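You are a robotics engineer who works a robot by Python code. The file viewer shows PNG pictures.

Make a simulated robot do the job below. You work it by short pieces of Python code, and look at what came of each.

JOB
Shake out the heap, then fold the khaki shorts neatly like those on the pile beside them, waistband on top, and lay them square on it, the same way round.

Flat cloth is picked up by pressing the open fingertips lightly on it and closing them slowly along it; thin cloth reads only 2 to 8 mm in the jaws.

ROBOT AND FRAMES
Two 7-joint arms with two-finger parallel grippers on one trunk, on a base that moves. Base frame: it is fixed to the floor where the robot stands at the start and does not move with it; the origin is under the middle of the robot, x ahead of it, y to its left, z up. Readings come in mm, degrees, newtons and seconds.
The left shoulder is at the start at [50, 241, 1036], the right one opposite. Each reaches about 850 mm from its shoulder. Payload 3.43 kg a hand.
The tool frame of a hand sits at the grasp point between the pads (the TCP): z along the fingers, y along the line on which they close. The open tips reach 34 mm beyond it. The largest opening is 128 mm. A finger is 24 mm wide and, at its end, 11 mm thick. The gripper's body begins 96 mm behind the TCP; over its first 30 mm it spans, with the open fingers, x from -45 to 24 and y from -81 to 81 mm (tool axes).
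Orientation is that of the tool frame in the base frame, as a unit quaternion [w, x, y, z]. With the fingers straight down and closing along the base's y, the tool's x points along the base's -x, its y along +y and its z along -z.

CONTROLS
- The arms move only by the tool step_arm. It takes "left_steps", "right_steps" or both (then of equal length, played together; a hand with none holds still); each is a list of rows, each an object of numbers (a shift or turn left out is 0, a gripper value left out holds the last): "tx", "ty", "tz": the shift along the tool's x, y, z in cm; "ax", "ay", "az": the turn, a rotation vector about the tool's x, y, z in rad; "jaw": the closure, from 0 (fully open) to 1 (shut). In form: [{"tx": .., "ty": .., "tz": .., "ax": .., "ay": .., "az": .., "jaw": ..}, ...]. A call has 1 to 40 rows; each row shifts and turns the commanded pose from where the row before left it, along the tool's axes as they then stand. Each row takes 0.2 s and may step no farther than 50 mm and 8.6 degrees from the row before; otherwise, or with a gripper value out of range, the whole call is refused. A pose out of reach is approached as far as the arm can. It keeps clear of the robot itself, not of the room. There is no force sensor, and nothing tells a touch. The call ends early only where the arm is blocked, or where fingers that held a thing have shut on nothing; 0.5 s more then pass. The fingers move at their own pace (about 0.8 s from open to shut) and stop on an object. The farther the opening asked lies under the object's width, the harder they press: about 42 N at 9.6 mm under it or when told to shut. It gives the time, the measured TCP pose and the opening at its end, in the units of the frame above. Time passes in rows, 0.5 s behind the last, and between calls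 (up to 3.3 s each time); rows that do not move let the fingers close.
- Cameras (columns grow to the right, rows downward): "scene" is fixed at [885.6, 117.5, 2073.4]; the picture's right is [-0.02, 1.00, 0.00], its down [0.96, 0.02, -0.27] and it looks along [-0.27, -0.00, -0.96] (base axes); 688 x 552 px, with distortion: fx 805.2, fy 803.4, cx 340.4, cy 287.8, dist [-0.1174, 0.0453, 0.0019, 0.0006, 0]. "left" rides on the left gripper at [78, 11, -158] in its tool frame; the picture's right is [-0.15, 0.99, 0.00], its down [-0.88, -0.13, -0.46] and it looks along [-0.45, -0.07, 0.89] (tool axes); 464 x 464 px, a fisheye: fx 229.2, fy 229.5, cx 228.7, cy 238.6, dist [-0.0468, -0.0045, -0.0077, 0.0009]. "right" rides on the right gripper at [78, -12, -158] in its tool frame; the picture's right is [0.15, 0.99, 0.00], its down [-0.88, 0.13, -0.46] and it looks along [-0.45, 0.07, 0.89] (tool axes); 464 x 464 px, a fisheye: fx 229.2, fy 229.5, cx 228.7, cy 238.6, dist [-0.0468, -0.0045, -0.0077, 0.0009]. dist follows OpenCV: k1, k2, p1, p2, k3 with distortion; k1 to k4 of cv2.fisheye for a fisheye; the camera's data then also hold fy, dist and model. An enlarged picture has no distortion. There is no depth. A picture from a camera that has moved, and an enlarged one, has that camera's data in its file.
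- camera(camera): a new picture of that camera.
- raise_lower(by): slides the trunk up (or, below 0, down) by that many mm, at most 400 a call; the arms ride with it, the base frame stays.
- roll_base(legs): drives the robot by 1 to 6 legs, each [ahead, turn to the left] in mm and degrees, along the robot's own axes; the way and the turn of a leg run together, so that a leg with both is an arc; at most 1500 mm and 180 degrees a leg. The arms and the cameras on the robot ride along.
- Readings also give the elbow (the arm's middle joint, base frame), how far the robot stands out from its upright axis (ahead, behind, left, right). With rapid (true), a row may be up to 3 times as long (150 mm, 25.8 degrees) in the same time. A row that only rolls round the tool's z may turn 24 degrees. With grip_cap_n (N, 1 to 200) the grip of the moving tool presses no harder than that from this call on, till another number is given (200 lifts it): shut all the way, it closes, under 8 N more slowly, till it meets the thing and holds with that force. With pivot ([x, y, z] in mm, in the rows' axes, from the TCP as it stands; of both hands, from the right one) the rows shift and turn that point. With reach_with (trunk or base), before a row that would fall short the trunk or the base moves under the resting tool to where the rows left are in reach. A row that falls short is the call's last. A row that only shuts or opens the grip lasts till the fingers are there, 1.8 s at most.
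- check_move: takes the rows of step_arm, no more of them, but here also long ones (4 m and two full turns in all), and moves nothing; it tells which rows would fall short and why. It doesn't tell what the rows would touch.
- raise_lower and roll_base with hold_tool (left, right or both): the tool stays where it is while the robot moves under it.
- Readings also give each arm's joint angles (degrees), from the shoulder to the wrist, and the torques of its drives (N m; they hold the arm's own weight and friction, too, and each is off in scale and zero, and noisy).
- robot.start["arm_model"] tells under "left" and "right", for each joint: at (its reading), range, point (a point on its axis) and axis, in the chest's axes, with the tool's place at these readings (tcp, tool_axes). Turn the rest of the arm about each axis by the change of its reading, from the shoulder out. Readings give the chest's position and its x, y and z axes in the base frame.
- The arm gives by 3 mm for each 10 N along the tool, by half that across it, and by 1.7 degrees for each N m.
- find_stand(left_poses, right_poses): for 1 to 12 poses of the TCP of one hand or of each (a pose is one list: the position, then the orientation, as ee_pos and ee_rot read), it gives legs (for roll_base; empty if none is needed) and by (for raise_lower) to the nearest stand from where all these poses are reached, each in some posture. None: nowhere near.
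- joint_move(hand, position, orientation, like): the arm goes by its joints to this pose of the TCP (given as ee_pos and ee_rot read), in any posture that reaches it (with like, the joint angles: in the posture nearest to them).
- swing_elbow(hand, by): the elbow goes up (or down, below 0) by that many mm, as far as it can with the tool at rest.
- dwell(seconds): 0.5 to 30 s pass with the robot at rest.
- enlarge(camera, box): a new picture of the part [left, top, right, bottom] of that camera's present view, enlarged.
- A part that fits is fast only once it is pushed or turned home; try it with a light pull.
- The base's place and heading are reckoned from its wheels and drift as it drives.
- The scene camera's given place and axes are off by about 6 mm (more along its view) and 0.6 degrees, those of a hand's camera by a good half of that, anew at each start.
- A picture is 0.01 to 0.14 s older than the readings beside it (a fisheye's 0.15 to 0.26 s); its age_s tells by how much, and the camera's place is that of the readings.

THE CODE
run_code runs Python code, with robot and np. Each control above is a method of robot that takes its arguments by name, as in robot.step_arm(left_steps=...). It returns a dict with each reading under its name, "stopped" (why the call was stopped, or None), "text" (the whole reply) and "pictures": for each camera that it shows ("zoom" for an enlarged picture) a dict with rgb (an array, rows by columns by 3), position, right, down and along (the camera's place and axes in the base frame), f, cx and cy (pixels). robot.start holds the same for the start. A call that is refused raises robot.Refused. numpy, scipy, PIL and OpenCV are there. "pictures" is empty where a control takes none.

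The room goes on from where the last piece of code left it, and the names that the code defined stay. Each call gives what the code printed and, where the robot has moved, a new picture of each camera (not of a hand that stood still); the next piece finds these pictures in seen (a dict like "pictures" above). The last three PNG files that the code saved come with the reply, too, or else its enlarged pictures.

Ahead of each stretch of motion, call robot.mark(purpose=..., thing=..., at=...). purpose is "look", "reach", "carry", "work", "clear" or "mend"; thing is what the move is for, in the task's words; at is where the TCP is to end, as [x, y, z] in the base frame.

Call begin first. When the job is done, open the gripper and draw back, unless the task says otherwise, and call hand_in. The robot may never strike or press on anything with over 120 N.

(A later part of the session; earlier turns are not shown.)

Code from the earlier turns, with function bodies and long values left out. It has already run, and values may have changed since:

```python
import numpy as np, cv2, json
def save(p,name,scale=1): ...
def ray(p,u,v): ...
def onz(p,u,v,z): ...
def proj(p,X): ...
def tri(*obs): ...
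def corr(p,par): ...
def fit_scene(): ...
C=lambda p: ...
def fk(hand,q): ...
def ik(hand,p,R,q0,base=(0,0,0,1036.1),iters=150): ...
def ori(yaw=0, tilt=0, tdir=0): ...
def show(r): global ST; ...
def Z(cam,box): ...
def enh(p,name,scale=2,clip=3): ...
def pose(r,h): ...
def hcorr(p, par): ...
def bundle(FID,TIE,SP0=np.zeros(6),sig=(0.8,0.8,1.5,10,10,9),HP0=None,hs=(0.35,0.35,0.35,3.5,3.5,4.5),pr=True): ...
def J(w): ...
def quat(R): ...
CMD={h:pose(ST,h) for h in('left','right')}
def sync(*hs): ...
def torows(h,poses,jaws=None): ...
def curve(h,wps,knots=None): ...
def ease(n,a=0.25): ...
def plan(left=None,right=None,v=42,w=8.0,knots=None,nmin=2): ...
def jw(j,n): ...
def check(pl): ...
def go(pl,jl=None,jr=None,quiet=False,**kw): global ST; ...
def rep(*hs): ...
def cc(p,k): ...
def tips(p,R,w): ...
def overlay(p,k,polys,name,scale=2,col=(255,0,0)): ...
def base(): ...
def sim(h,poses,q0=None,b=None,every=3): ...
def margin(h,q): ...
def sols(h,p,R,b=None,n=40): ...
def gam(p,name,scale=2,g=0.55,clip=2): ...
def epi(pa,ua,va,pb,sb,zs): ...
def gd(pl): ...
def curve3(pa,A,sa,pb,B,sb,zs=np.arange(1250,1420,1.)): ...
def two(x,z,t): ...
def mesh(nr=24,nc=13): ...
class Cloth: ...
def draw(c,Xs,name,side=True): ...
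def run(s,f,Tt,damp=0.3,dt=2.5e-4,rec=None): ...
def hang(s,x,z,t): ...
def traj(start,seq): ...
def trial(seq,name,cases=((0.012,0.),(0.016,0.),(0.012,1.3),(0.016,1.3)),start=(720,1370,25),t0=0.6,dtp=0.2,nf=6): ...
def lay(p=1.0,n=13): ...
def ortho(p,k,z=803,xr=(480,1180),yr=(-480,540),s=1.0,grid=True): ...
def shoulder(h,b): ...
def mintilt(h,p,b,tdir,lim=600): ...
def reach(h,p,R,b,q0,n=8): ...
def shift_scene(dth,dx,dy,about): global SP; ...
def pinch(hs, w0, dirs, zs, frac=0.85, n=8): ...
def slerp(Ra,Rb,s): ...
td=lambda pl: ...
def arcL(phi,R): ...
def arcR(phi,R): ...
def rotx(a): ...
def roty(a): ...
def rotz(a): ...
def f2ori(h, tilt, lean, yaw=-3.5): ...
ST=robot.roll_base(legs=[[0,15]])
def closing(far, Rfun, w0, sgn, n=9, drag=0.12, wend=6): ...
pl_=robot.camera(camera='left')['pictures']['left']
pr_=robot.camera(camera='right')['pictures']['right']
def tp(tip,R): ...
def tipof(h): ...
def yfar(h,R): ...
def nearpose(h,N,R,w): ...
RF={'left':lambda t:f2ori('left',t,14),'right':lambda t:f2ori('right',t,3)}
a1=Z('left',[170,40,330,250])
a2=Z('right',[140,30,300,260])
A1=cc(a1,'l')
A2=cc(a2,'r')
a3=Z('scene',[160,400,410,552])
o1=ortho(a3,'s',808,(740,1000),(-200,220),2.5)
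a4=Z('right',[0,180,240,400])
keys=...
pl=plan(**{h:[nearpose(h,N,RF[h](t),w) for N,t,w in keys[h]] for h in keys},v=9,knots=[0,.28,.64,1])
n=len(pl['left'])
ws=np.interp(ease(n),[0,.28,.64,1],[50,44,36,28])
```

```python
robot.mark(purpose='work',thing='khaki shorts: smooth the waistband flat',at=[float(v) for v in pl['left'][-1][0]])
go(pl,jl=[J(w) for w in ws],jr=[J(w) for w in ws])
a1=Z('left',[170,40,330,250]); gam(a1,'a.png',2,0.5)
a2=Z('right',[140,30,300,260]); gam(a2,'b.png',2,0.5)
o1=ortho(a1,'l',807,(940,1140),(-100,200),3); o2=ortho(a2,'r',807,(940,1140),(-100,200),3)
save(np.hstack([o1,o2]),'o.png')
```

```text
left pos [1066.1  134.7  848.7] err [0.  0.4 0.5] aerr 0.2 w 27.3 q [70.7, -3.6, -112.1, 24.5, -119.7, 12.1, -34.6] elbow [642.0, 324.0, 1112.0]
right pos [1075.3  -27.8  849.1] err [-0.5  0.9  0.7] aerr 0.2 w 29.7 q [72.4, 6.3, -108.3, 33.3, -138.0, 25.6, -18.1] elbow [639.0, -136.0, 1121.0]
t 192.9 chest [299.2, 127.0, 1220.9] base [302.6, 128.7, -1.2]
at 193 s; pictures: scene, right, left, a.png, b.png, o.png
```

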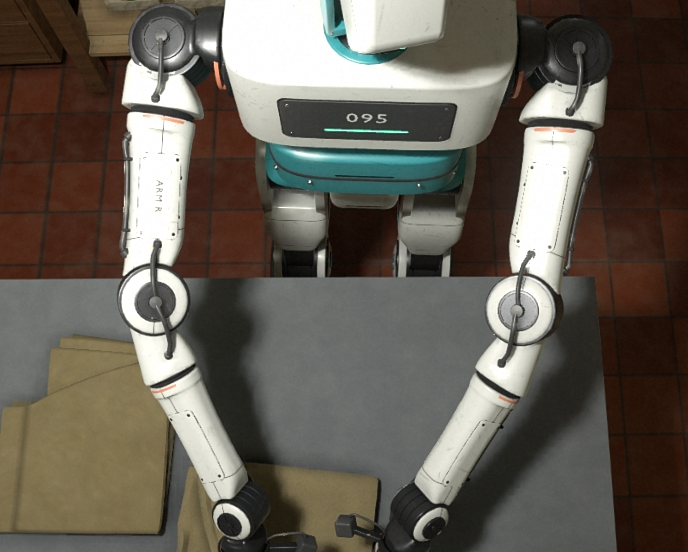

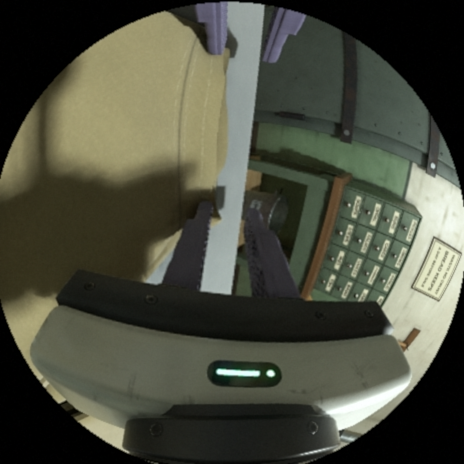

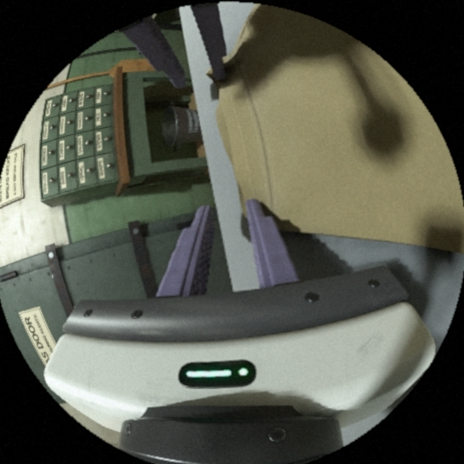

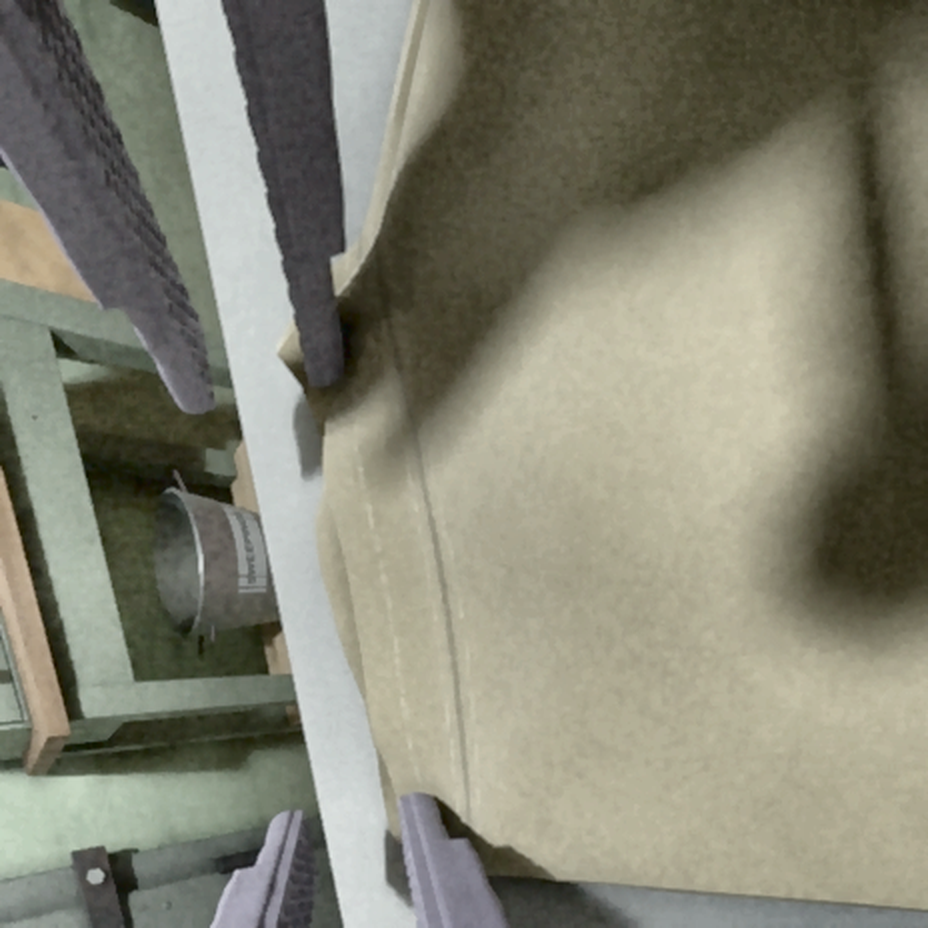

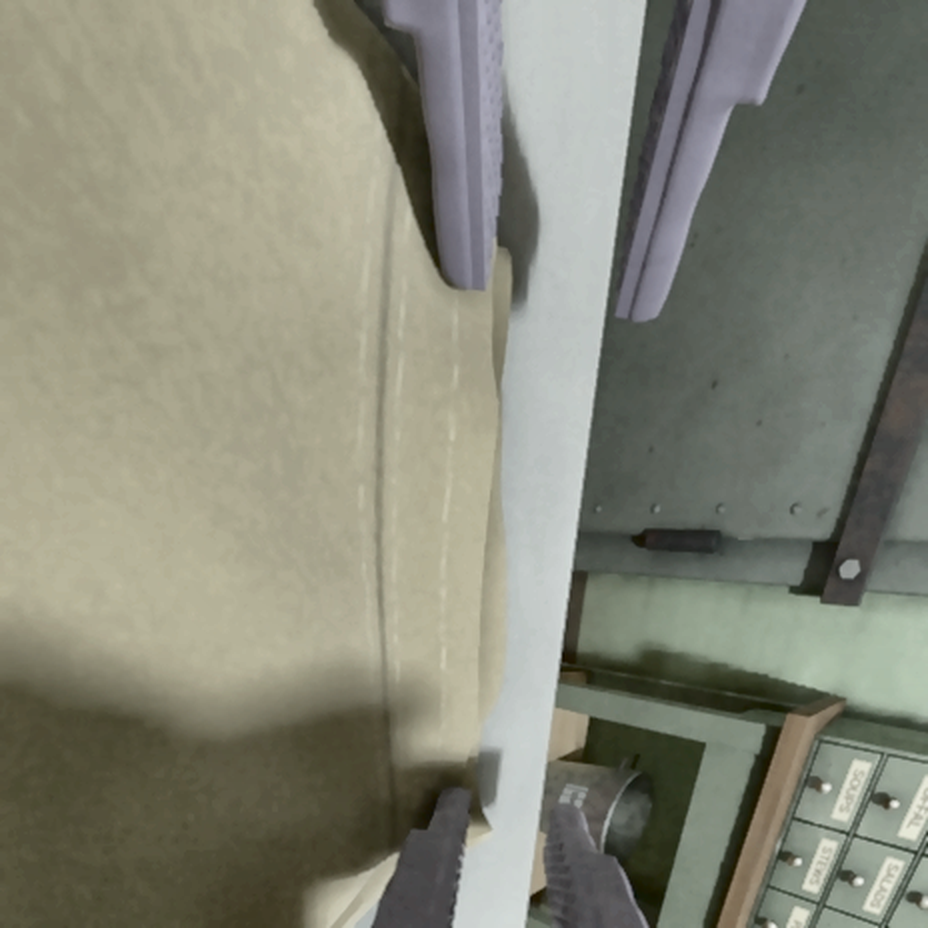

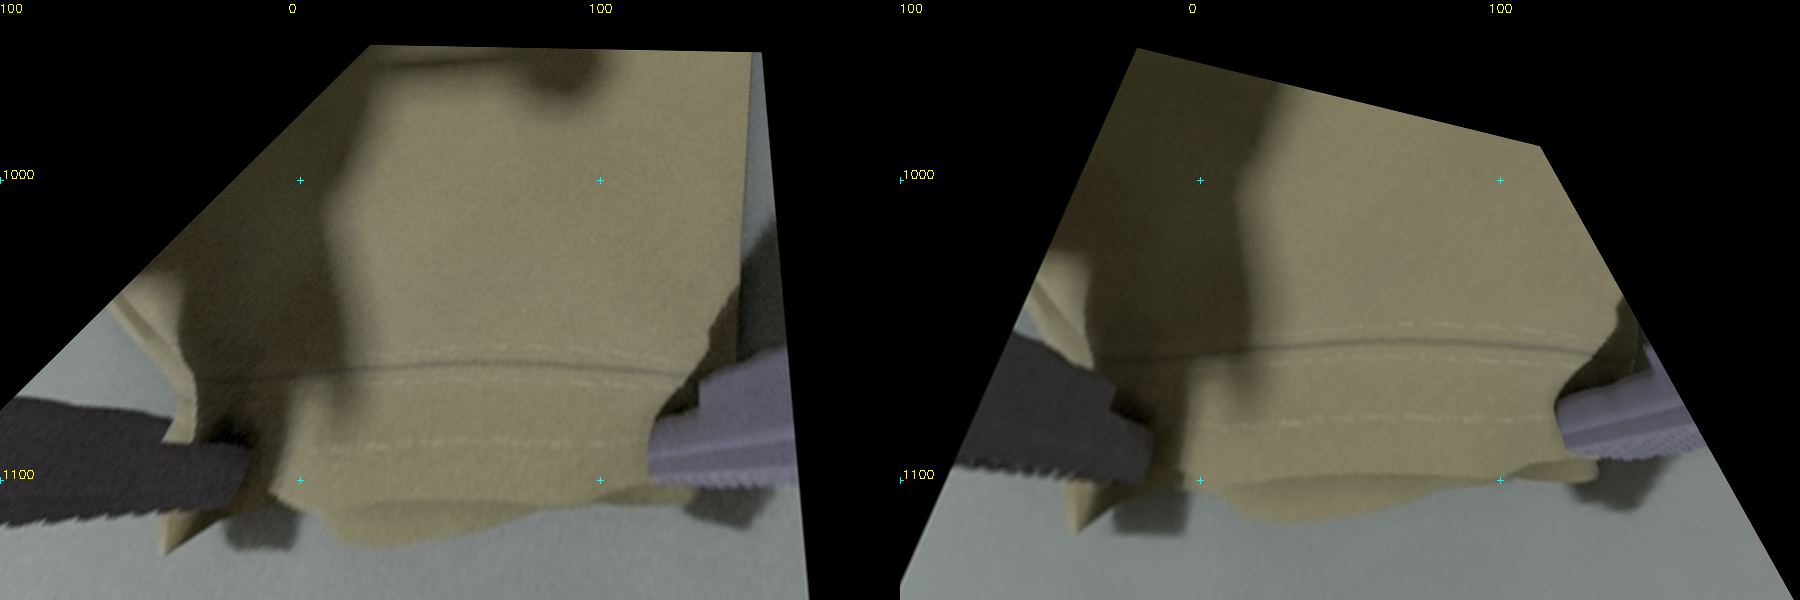

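```python
print(ST['text'][:2500])
PSI=-88.6
def layposes(t0,t1,lean=(3,3),xs=(885,685)):
    out={}
    for h,x,ln in zip(('left','right'),xs,lean):
        L=[]
        for s in np.linspace(0,1,6):
            y=-465+s*(465-215); z=1085-s*(1085-848); L.append(tp((x+(y+217)*-0.024,y,z),f2ori(h,t0+(t1-t0)*s,ln,PSI)))
        out[h]=L
    return out
qL=np.array([100,27,-103,90,-89,60,-19.]); qR=np.array([100,37,-98,100,-94,70,-17.])
import itertools,time
t_=time.time()
for (bx,by,bh) in [(300,129,-50),(300,60,-40),(300,40,-45),(290,0,-40),(290,0,-30),(290,-60,-30),(280,-60,-40)]:
    for t0,t1 in [(40,20),(30,25)]:
        lp=layposes(t0,t1); res=[]
        for h,q0 in(('left',qL),('right',qR)):
            q,e0=reach(h,*lp[h][0],(bx,by,bh,1221),q0,4); q2,wst=sim(h,lp[h],q,(bx,by,bh,1221),0); res.append((q,e0,np.round(q2).astype(int).tolist(),round(wst,1)))
        print((bx,by,bh),(t0,t1),res)
print(time.time()-t_)
```

```text
clock: 192.9
left_ee_pos: [1066.1, 134.7, 848.7]
left_ee_rot: [0.228, -0.565, 0.683, -0.402]
left_gripper_width: 27.3
left_joint angles: [70.7, -3.6, -112.1, 24.5, -119.7, 12.1, -34.6]
left_joint torques: [17.13, -1.5, 2.58, -1.29, -0.1, -0.63, 0.0]
left_elbow: [642.0, 324.0, 1112.0]
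right_ee_pos: [1075.3, -27.8, 849.1]
right_ee_rot: [0.303, 0.646, 0.624, 0.319]
right_gripper_width: 29.7
right_joint angles: [72.4, 6.3, -108.3, 33.3, -138.0, 25.6, -18.1]
right_joint torques: [16.85, 0.03, 3.1, -0.49, -0.3, -0.21, -0.01]
right_elbow: [639.0, -136.0, 1121.0]
left joints allow a turn about the tool's z of: [170.0, -250.0]
right joints allow a turn about the tool's z of: [210.0, -170.0]
trunk travel left (down, up): [-393.0, 8.0]
robot x, y, heading: [302.6, 128.7, -1.2]
stands out: [820.0, 280.0, 300.0, 330.0]
chest position: [299.2, 127.0, 1220.9]
chest axes: [[0.9998, -0.0185, 0.0004], [0.0185, 0.9998, -0.0001], [-0.0004, 0.0001, 1.0]]
(300, 129, -50) (40, 20) [([94, 2, -84, 14, -74, 55, -122], np.float64(37.7), [80, 36, -96, 62, -84, 57, -106], np.float64(37.7)), ([105, -4, -106, 46, -108, 84, -1], np.float64(0.2), [85, -12, -107, 64, -107, 80, 30], np.float64(0.1))]
(300, 129, -50) (30, 25) [([97, 0, -100, 14, -64, 58, -117], np.float64(60.8), [86, 39, -109, 67, -74, 46, -107], np.float64(60.8)), ([104, -7, -102, 32, -99, 84, -13], np.float64(0.4), [86, -15, -112, 65, -108, 80, 34], np.float64(0.2))]
(300, 60, -40) (40, 20) [([94, -5, -82, 14, -73, 58, -125], np.float64(28.8), [80, 32, -95, 64, -84, 59, -110], np.float64(28.8)), ([109, 10, -106, 74, -107, 94, 18], np.float64(0.1), [85, -7, -107, 78, -107, 85, 46], np.float64(0.1))]
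(300, 60, -40) (30, 25) [([97, -6, -86, 15, -75, 62, -120], np.float64(50.9), [79, 36, -95, 69, -83, 53, -110], np.float64(50.9)), ([109, 12, -103, 68, -99, 92, 11], np.float64(0.4), [87, -10, -111, 76, -107, 86, 49], np.float64(0.2))]
(300, 40, -45) (40, 20) [([96, -1, -82, 7, -70, 66, -130], np.float64(2.8), [81, 44, -98, 76, -85, 56, -105], np.float64(2.8)), ([109, 1, -105, 68, -106, 93, 17], np.float64(0.1), [85, -15, -108, 71, -106, 84, 44], np.float64(0.1))]
(300, 40, -45) (30, 25) [([98, 0, -89, 15, -72, 68, -121], np.float64(25.6), [81, 48, -100, 79, -83, 49, -107], np.float64(25.5)), ([109, 3, -102, 62, -98, 91, 9], np.float64(0.1), [87, -19, -112, 70, -106, 85, 47], np.float64(0.2))]
(290, 0, -40) (40, 20) [([96, -3, -82, 7, -69, 68, -133], np.float64(1.6), [81, 42, -97, 74, -83, 57, -111], np.float64(1.6)), ([110, 4, -105, 75, -104, 97, 24], np.float64(0.2), [85, -16, -108, 72, -105, 86, 49], np.float64(0.1))]
(290, 0, -40) (30, 25) [([98, -2, -88, 15, -72, 70, -124], np.float64(23.5), [80, 46, -97, 77, -82, 51, -113], np.float64(23.6)), ([110, 7, -102, 70, -97, 95, 18], np.float64(0.1), [86, -20, -112, 70, -105, 87, 52], np.float64(0.2))]
(290, 0, -30) (40, 20) [([95, -10, -84, 14, -68, 59, -130], np.float64(31.5), [81, 24, -97, 59, -79, 60, -119], np.float64(31.5)), ([112, 19, -107, 87, -104, 101, 31], np.float64(0.2), [86, -4, -108, 83, -105, 87, 58], np.float64(0.1))]
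(290, 0, -30) (30, 25) [([97, -12, -85, 14, -74, 64, -124], np.float64(52.7), [77, 28, -92, 63, -82, 56, -120], np.float64(52.7)), ([112, 22, -104, 84, -98, 98, 25], np.float64(0.0), [87, -8, -111, 81, -105, 89, 60], np.float64(0.2))]
(290, -60, -30) (40, 20) [([96, -9, -80, 7, -68, 69, -137], np.float64(2.0), [80, 35, -96, 71, -82, 60, -118], np.float64(2.0)), ([112, 12, -105, 88, -100, 104, 38], np.float64(0.1), [85, -13, -108, 77, -103, 89, 62], np.float64(0.1))]
(290, -60, -30) (30, 25) [([98, -8, -86, 14, -71, 72, -128], np.float64(22.7), [79, 39, -95, 74, -80, 54, -120], np.float64(22.7)), ([112, 17, -103, 86, -95, 101, 33], np.float64(0.3), [87, -18, -111, 74, -102, 90, 63], np.float64(0.2))]
(280, -60, -40) (40, 20) [([95, 20, -85, 45, -71, 63, -118], np.float64(0.3), [81, 52, -98, 81, -82, 56, -114], np.float64(0.1)), ([110, -3, -104, 73, -102, 100, 29], np.float64(0.1), [68, -21, -90, 68, -129, 100, 45], np.float64(8.8))]
(280, -60, -40) (30, 25) [([99, 4, -87, 17, -71, 77, -127], np.float64(0.4), [78, 56, -96, 83, -81, 51, -117], np.float64(0.4)), ([111, 0, -101, 70, -95, 97, 24], np.float64(0.0), [65, -21, -90, 70, -134, 103, 46], np.float64(19.0))]
1.6820569038391113
at 193 s; pictures: none, as the robot has not moved
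```

```python
PS0=-4.7
RP={'left':lambda t:f2ori('left',t,4,PS0),'right':lambda t:f2ori('right',t,4,PS0)}
pl=plan(left=[tp((1082,124,862),f2ori('left',50,13)),tp((960,122,895),f2ori('left',28,8,PS0)),tp((846,119,862),RP['left'](10))],
        right=[tp((1092,-31,862),f2ori('right',48,3)),tp((960,-58,895),f2ori('right',28,4,PS0)),tp((830,-80,862),RP['right'](10))],v=36)
n=len(pl['left']); r=check(pl)
print('cam dist',[int(np.linalg.norm(a+Ra@[78,11,-158]-b_-Rb@[78,-12,-158])) for (a,Ra),(b_,Rb) in zip(pl['left'],pl['right'])])
ws=np.interp(np.arange(n),[0,1,6],[28,28,60])
print([round(min(t[:,2].min() for t in tips(p,R,w))) for (p,R),w in zip(pl['left'],ws)])
if 'every row is in reach' in r['text']:
    robot.mark(purpose='reach',thing='folded khaki shorts, at the fold edge',at=[float(v) for v in pl['left'][-1][0]])
    go(pl,jl=[J(w) for w in ws],jr=[J(w) for w in ws])
```

```text
12 rows; every row is in reach
cam dist [62, 61, 60, 61, 62, 65, 67, 68, 69, 70, 70, 70]
[817, 835, 846, 857, 866, 872, 874, 874, 870, 864, 858, 854]
left pos [839.6 122.3 895.5] err [-0.7  0.5  0.1] aerr 0.4 w 60.5 q [91.0, 9.5, -109.7, 75.0, -91.2, 62.9, -26.9] elbow [663.0, 394.0, 1221.0]
right pos [824.4 -81.5 895.8] err [0.5 0.4 0.4] aerr 0.1 w 59.5 q [90.3, 40.7, -107.6, 93.4, -97.7, 63.8, -31.3] elbow [589.0, -307.0, 1218.0]
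t 195.8 chest [299.5, 127.1, 1222.6] base [302.6, 128.7, -1.2]
at 196 s; pictures: scene, right, left
```

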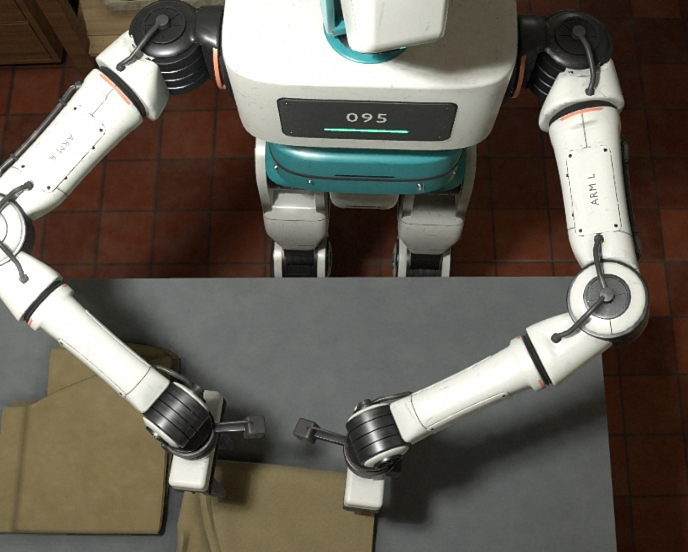

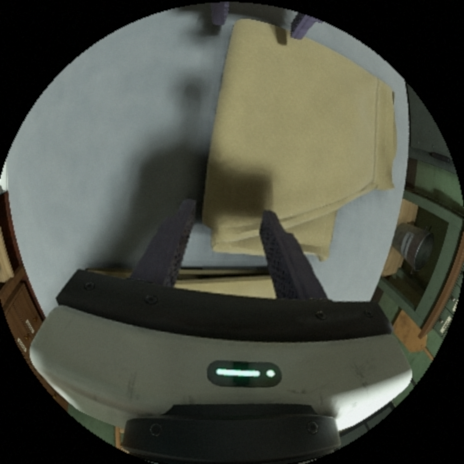

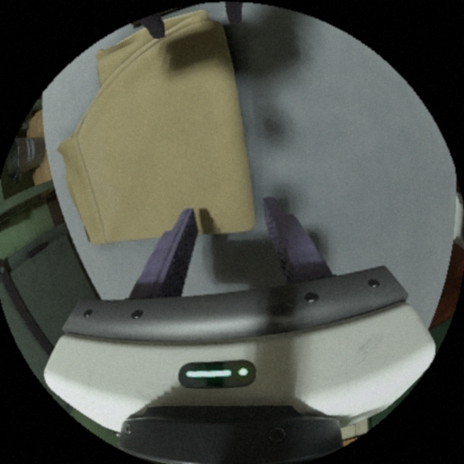

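```python
PK={'l':seen['left'],'r':seen['right'],'s':seen['scene']}
o1=ortho(seen['left'],'l',810,(760,1150),(-200,220),2); o2=ortho(seen['right'],'r',810,(760,1150),(-200,220),2)
save(np.hstack([o1,o2]),'o.png')
a1=Z('left',[50,0,290,260]); gam(a1,'a.png',2,0.6)
a2=Z('right',[170,0,420,280]); gam(a2,'b.png',2,0.6)
```

```text
at 196 s; pictures: o.png, a.png, b.png
```

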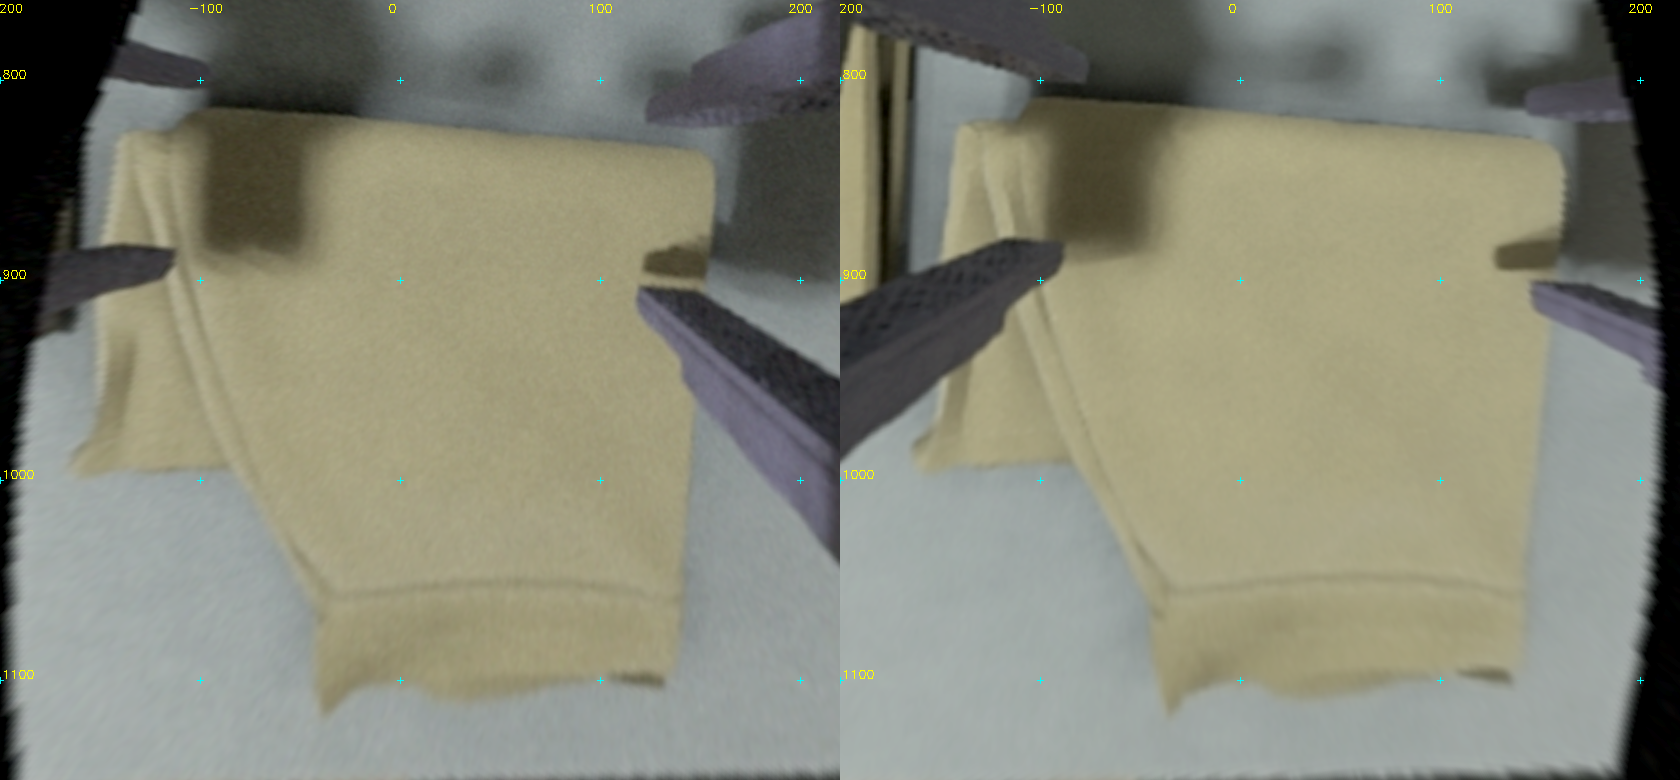

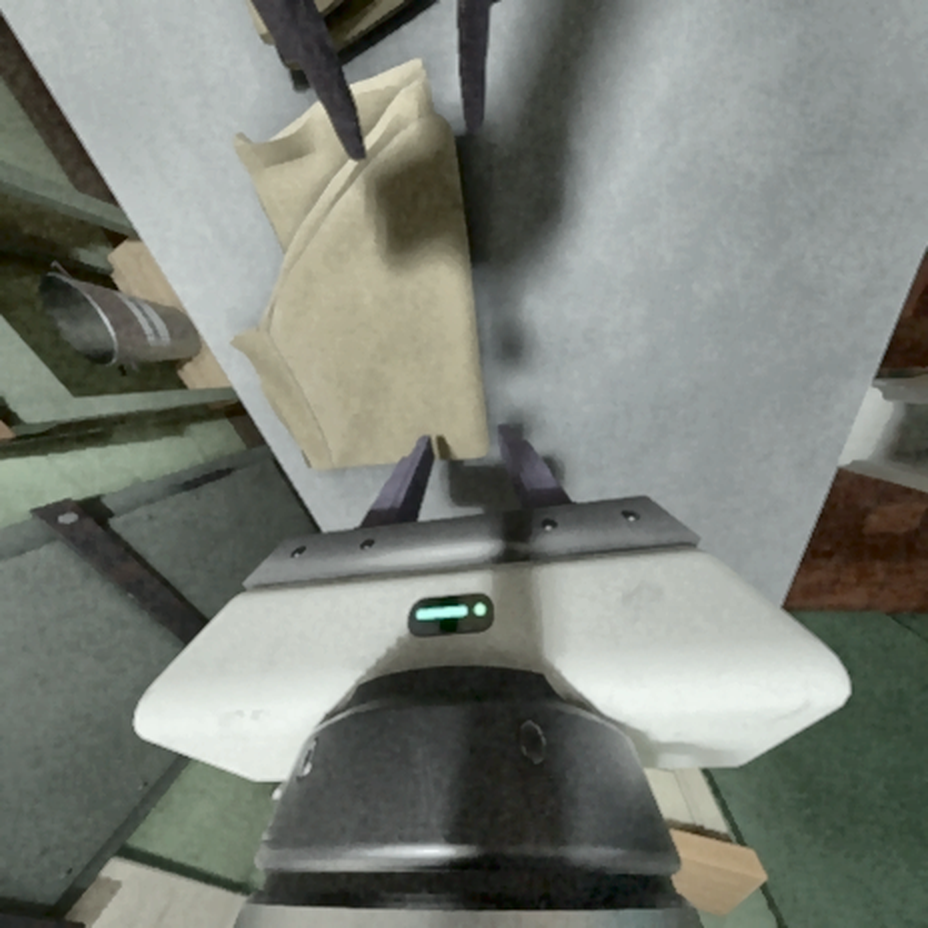

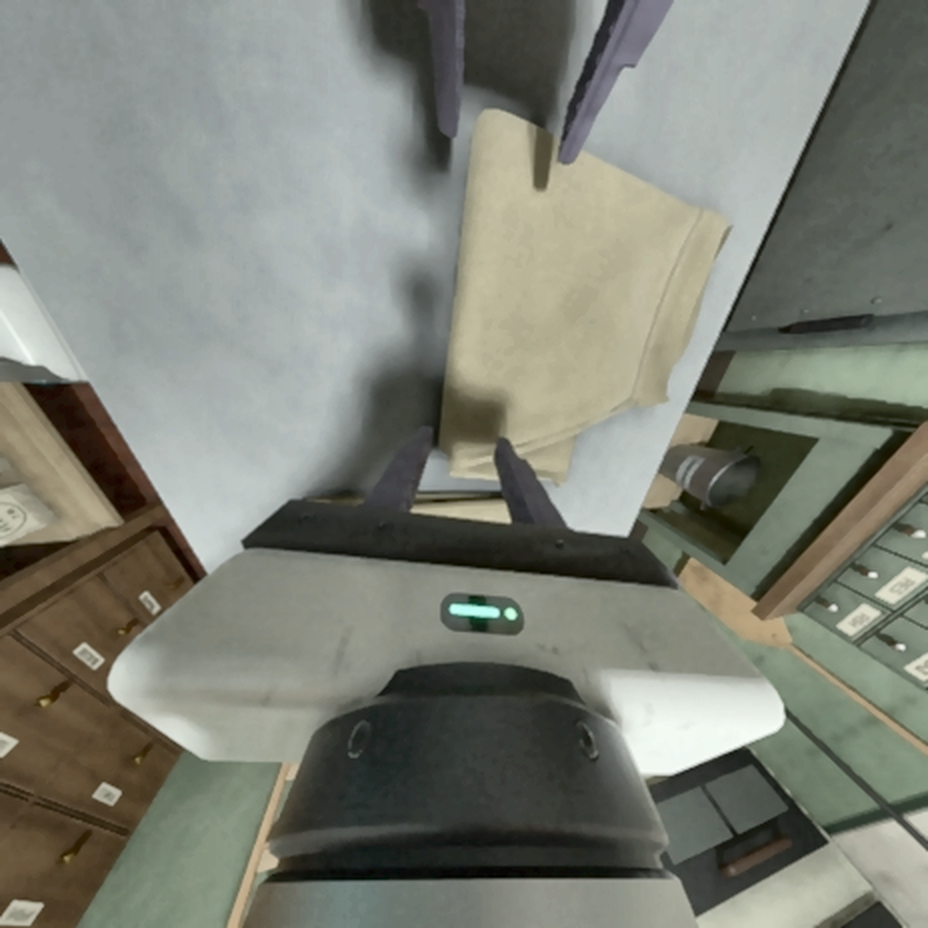

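```python
RP={'left':lambda t:f2ori('left',t,3,PS0),'right':lambda t:f2ori('right',t,3,PS0)}
def farpose(h,F,R,w): return tp(np.array(F,float)-yfar(h,R)*w/2,R)
F0={'left':np.array([879,111.,811.]),'right':np.array([863,-83.,811.])}
pl=plan(**{h:[farpose(h,F0[h]+[0,0,14],RP[h](8.5),60),farpose(h,F0[h],RP[h](8.3),60)] for h in F0},v=12,knots=[0,0.6,1])
for h in F0: print([t.round(1).tolist() for t in tips(*pl[h][-1],60)])
print('cam dist',[int(np.linalg.norm(a+Ra@[78,11,-158]-b_-Rb@[78,-12,-158])) for (a,Ra),(b_,Rb) in zip(pl['left'],pl['right'])])
r=check(pl)
if 'every row is in reach' in r['text']:
    robot.mark(purpose='reach',thing='folded khaki shorts, at the fold edge',at=[float(v) for v in pl['left'][-1][0]])
    go(pl)
    a1=Z('left',[160,170,320,290]); gam(a1,'a.png',1.5,0.55)
    a2=Z('right',[150,170,310,290]); gam(a2,'b.png',1.5,0.55)
```

```text
[[[880.1, 122.9, 810.4], [877.9, 99.1, 811.6], [888.8, 98.2, 813.2], [890.9, 122.0, 812.0]], [[820.9, 127.8, 801.7], [818.8, 103.9, 803.0], [807.9, 104.8, 801.4], [810.1, 128.7, 800.1]]]
[[[802.9, -90.1, 801.7], [804.7, -66.2, 803.0], [793.9, -65.3, 801.4], [792.1, -89.2, 800.1]], [[862.1, -95.0, 810.4], [863.9, -71.0, 811.6], [874.7, -71.9, 813.2], [873.0, -95.8, 812.0]]]
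cam dist [69, 66, 62, 60, 58, 58, 58, 58]
8 rows; every row is in reach
left pos [844.9 116.1 840.8] err [0.2 0.5 0.5] aerr 0.2 w 60.5 q [84.3, 4.6, -111.2, 64.9, -91.7, 61.0, -30.7] elbow [662.0, 368.0, 1185.0]
right pos [828.9 -81.7 841.1] err [0.5 0.2 0.8] aerr 0.2 w 59.5 q [84.2, 36.7, -108.9, 86.1, -99.3, 60.2, -33.2] elbow [600.0, -290.0, 1190.0]
t 197.5 chest [299.3, 126.9, 1222.6] base [302.6, 128.7, -1.2]
at 198 s; pictures: scene, right, left, a.png, b.png
```

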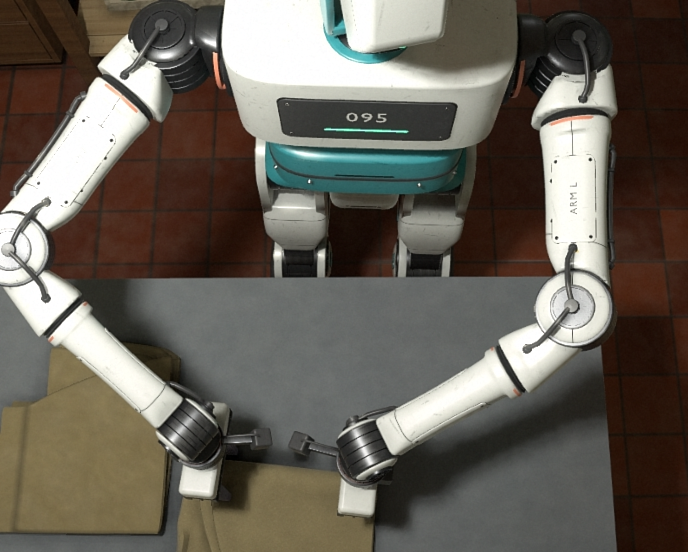

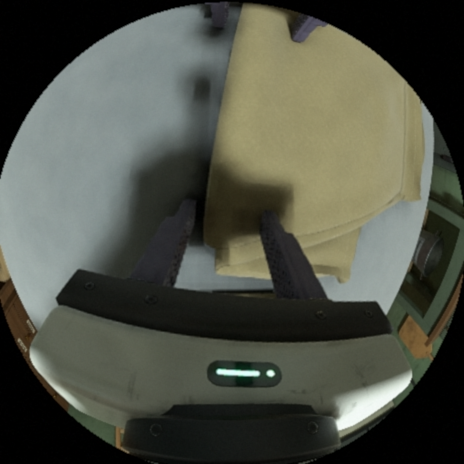

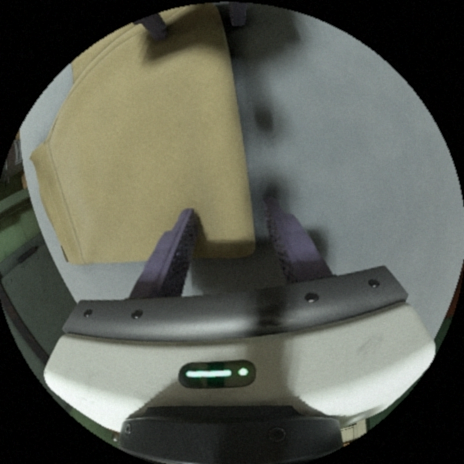

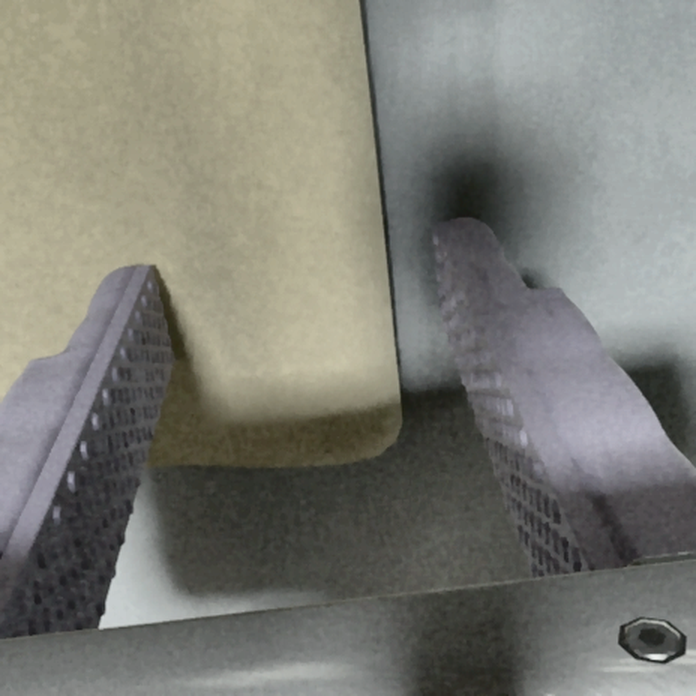

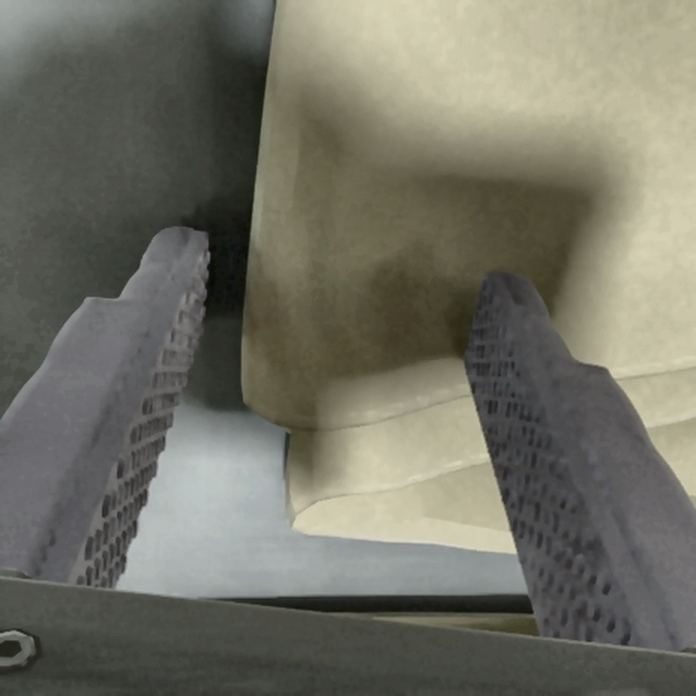

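```python
U0=np.array([np.cos(np.radians(PS0)),np.sin(np.radians(PS0)),0])
def tfor(Fz,w,zn=800.0): return np.degrees(np.arcsin((Fz-0.6-zn)/(w+11)))
def gp(h,w,Fz,zn=800.0):
    F=F0[h]-U0*0.08*(60-w); F[2]=Fz
    return farpose(h,F,RP[h](tfor(Fz,w,zn)),w)
ws=[56,51,46,41,36,36]; wl=[60,57,52,47,42,37]
pl={h:[gp(h,w,808.0) for w in wl] for h in F0}
r=check(pl)
if 'every row is in reach' in r['text']:
    robot.mark(purpose='reach',thing='folded khaki shorts: pinch the fold edge',at=[float(v) for v in gp('left',14,808.)[0]])
    go(pl,jl=[J(w) for w in ws],jr=[J(w) for w in ws])
    a1=Z('left',[160,150,320,290]); gam(a1,'a.png',1.5,0.55)
    a2=Z('right',[150,150,310,290]); gam(a2,'b.png',1.5,0.55)
```

```text
6 rows; every row is in reach
left pos [852.9 115.7 839.6] err [-1.   0.8  0.9] aerr 0.3 w 35.7 q [83.8, 3.8, -111.0, 62.3, -91.5, 60.7, -32.4] elbow [662.0, 363.0, 1182.0]
right pos [837.1 -82.  840.1] err [-0.5  0.7  1.4] aerr 0.3 w 36.0 q [83.9, 35.7, -108.6, 84.1, -99.2, 60.0, -33.9] elbow [603.0, -285.0, 1188.0]
t 199.2 chest [298.7, 127.0, 1222.6] base [302.6, 128.7, -1.2]
at 199 s; pictures: scene, right, left, a.png, b.png
```

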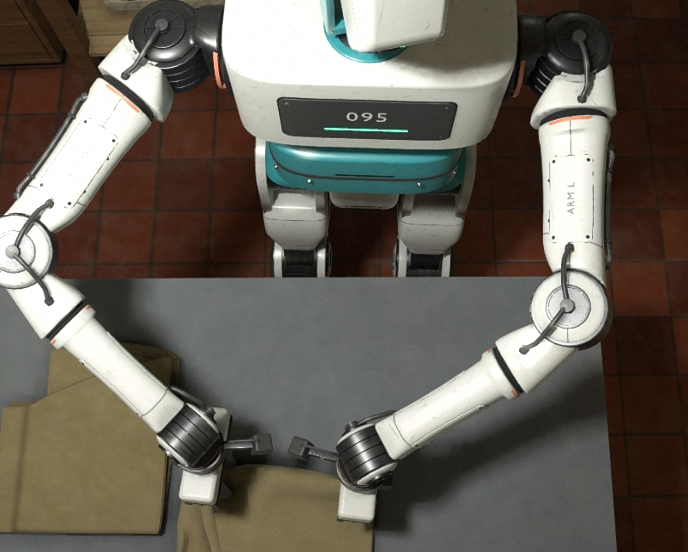

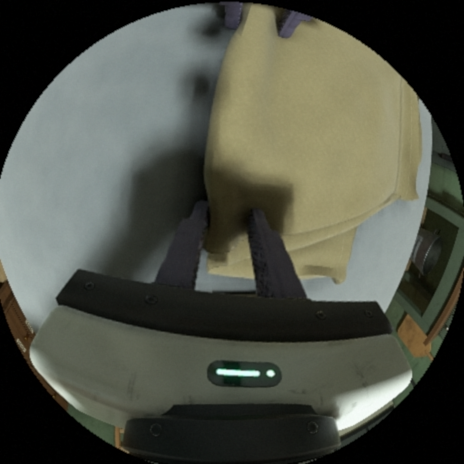

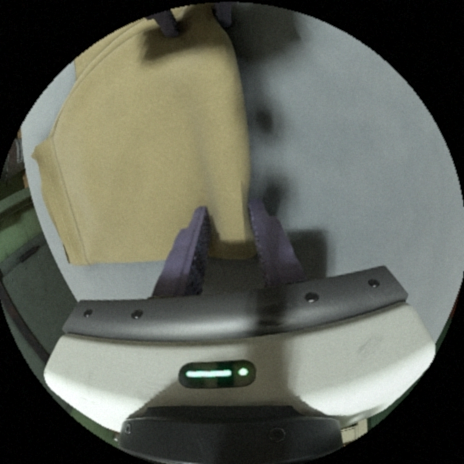

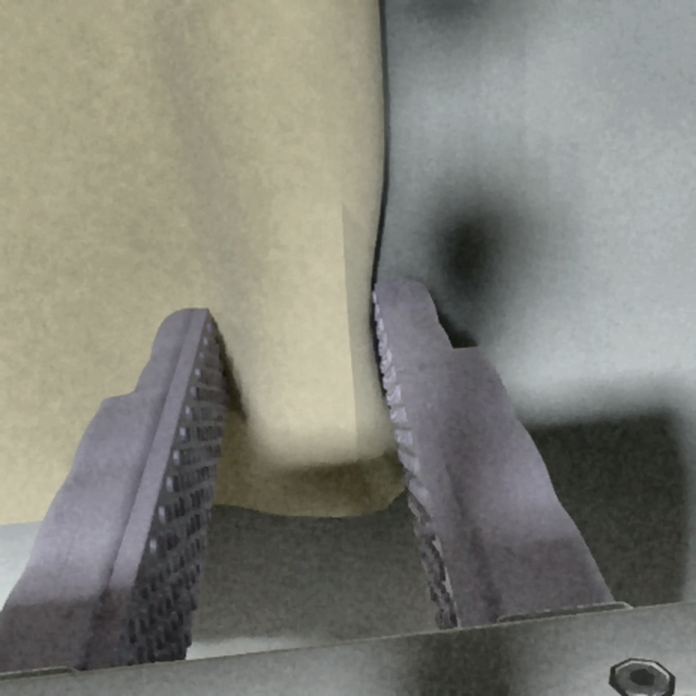

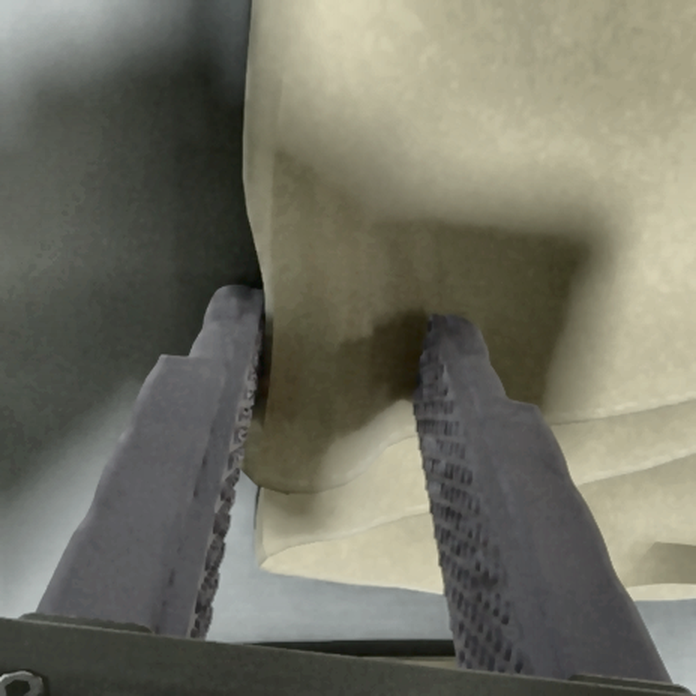

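```python
a1=Z('left',[150,0,250,60]); gam(a1,'a.png',1.5,0.55)
a2=Z('right',[215,0,325,60]); gam(a2,'b.png',1.5,0.55)
print(a1['rgb'].shape,a1['f'])
```

```text
(464, 464, 3) 108.2
at 199 s; pictures: a.png, b.png
```

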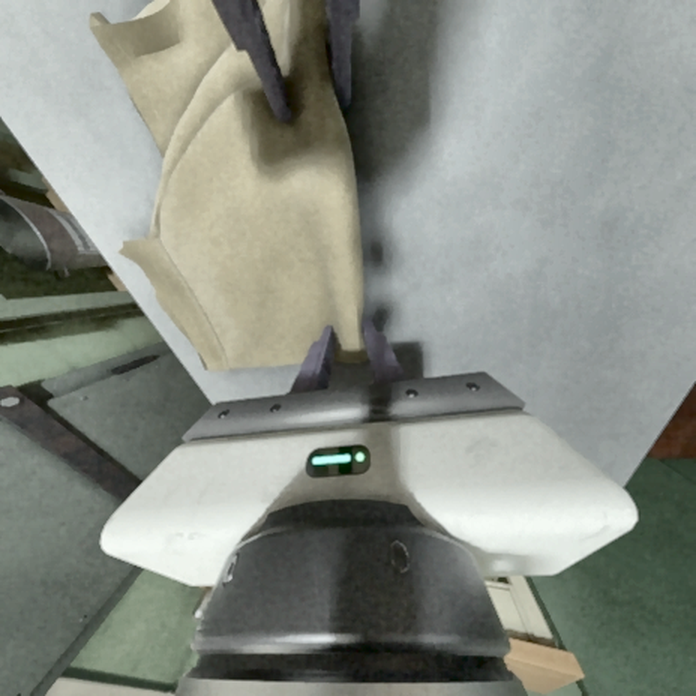

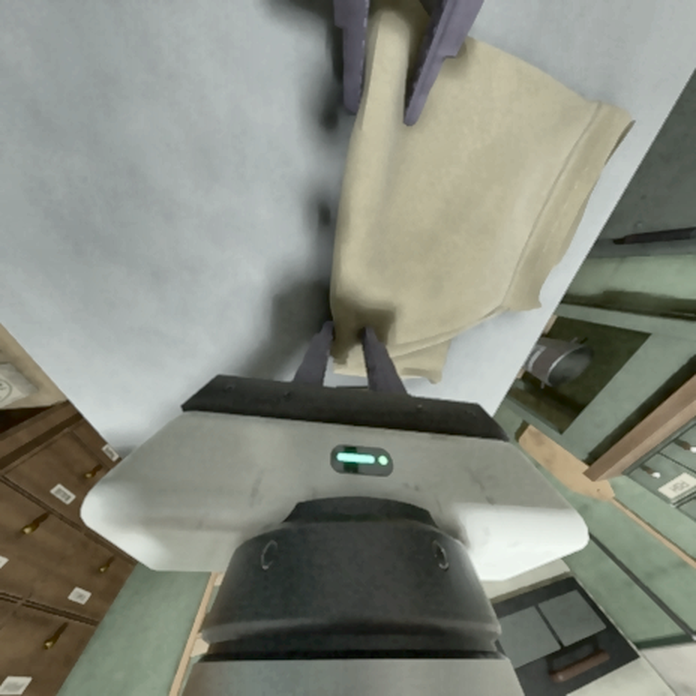

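```python
ws=[31,26,21,16,11,5,0,0]; wl=[36,32,27,22,17,13,11,11]
pl={h:[gp(h,w,808.0-(36-w)*0.04) for w in wl] for h in F0}
print([round(tfor(808.0-(36-w)*0.04,w),1) for w in wl])
r=check(pl)
if 'every row is in reach' in r['text']:
    go(pl,jl=[J(w) for w in ws],jr=[J(w) for w in ws])
    a1=Z('left',[170,130,310,270]); gam(a1,'a.png',1.5,0.55)
    a2=Z('right',[160,130,300,270]); gam(a2,'b.png',1.5,0.55)
```

```text
[np.float64(9.1), np.float64(9.7), np.float64(10.7), np.float64(12.0), np.float64(13.7), np.float64(15.7), np.float64(16.9), np.float64(16.9)]
8 rows; every row is in reach
left pos [859.6 115.1 841.1] err [-0.6  0.8  3.2] aerr 0.3 w 10.1 q [85.7, 5.4, -114.8, 70.3, -101.7, 55.1, -21.1] elbow [663.0, 373.0, 1192.0]
right pos [842.9 -81.7 840.8] err [-1.   1.5  2.9] aerr 0.3 w 10.8 q [84.9, 37.7, -111.8, 90.5, -110.4, 54.5, -24.5] elbow [597.0, -295.0, 1193.0]
t 201.0 chest [298.3, 127.2, 1223.0] base [302.6, 128.7, -1.2]
at 201 s; pictures: scene, right, left, a.png, b.png
```

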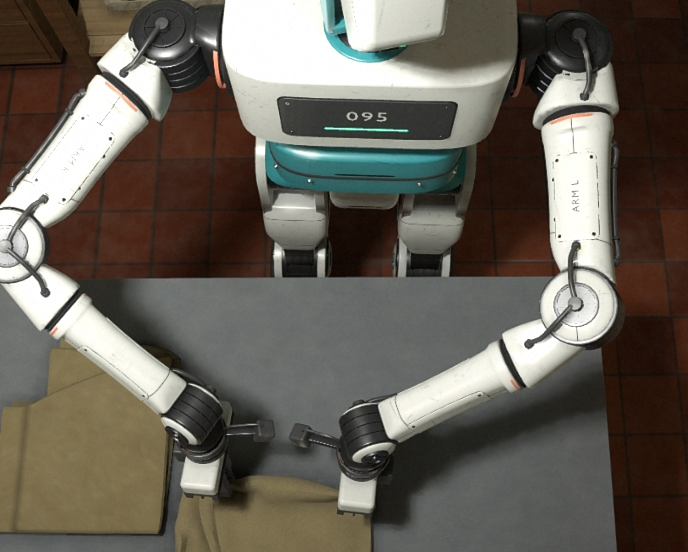

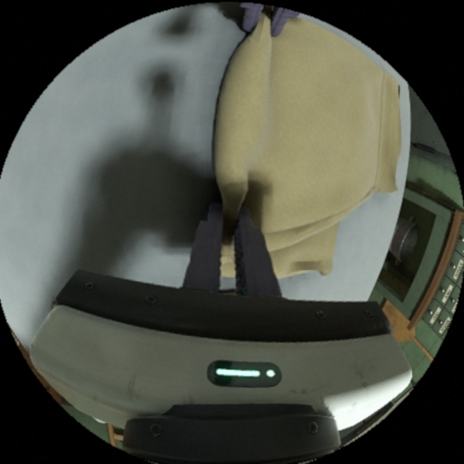

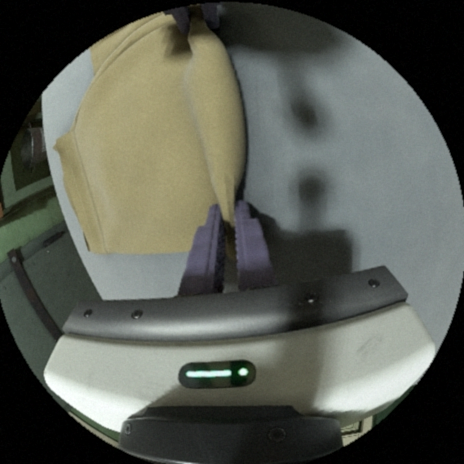

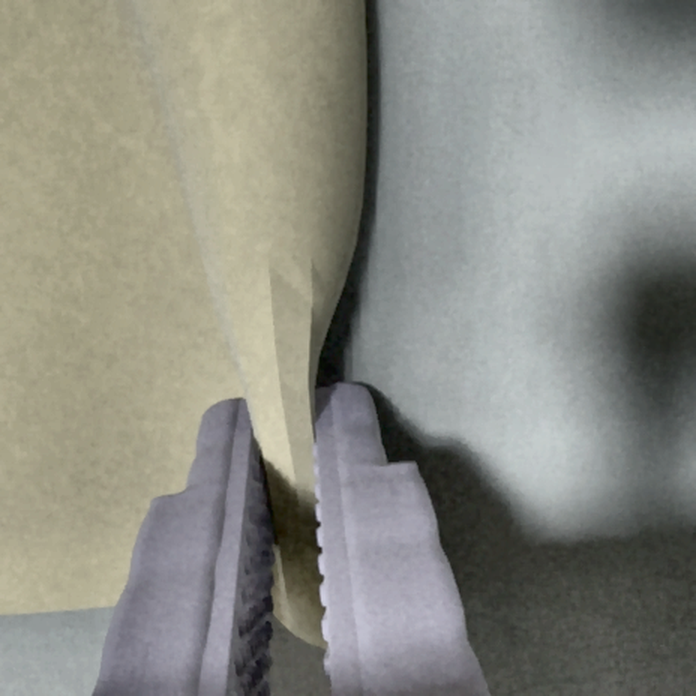

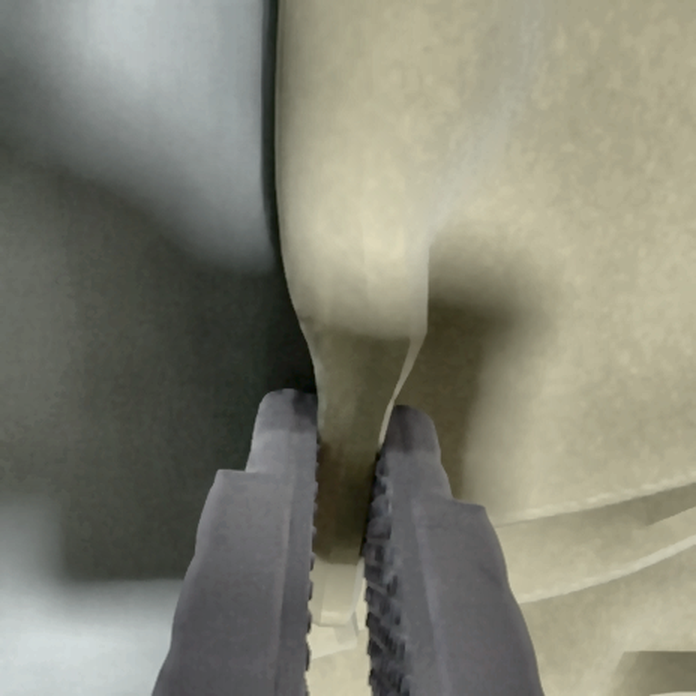

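```python
zs=Z('scene',[240,120,490,300]); gam(zs,'s.png',1.5,0.7)
im=pl_['rgb'][40:330,300:464]; gam(np.ascontiguousarray(im),'a.png',4,0.7)
im=pr_['rgb'][20:310,0:164]; gam(np.ascontiguousarray(im),'b.png',4,0.7)
print(zs['rgb'].shape)
```

```text
(548, 688, 3)
at 201 s; pictures: s.png, a.png, b.png
```

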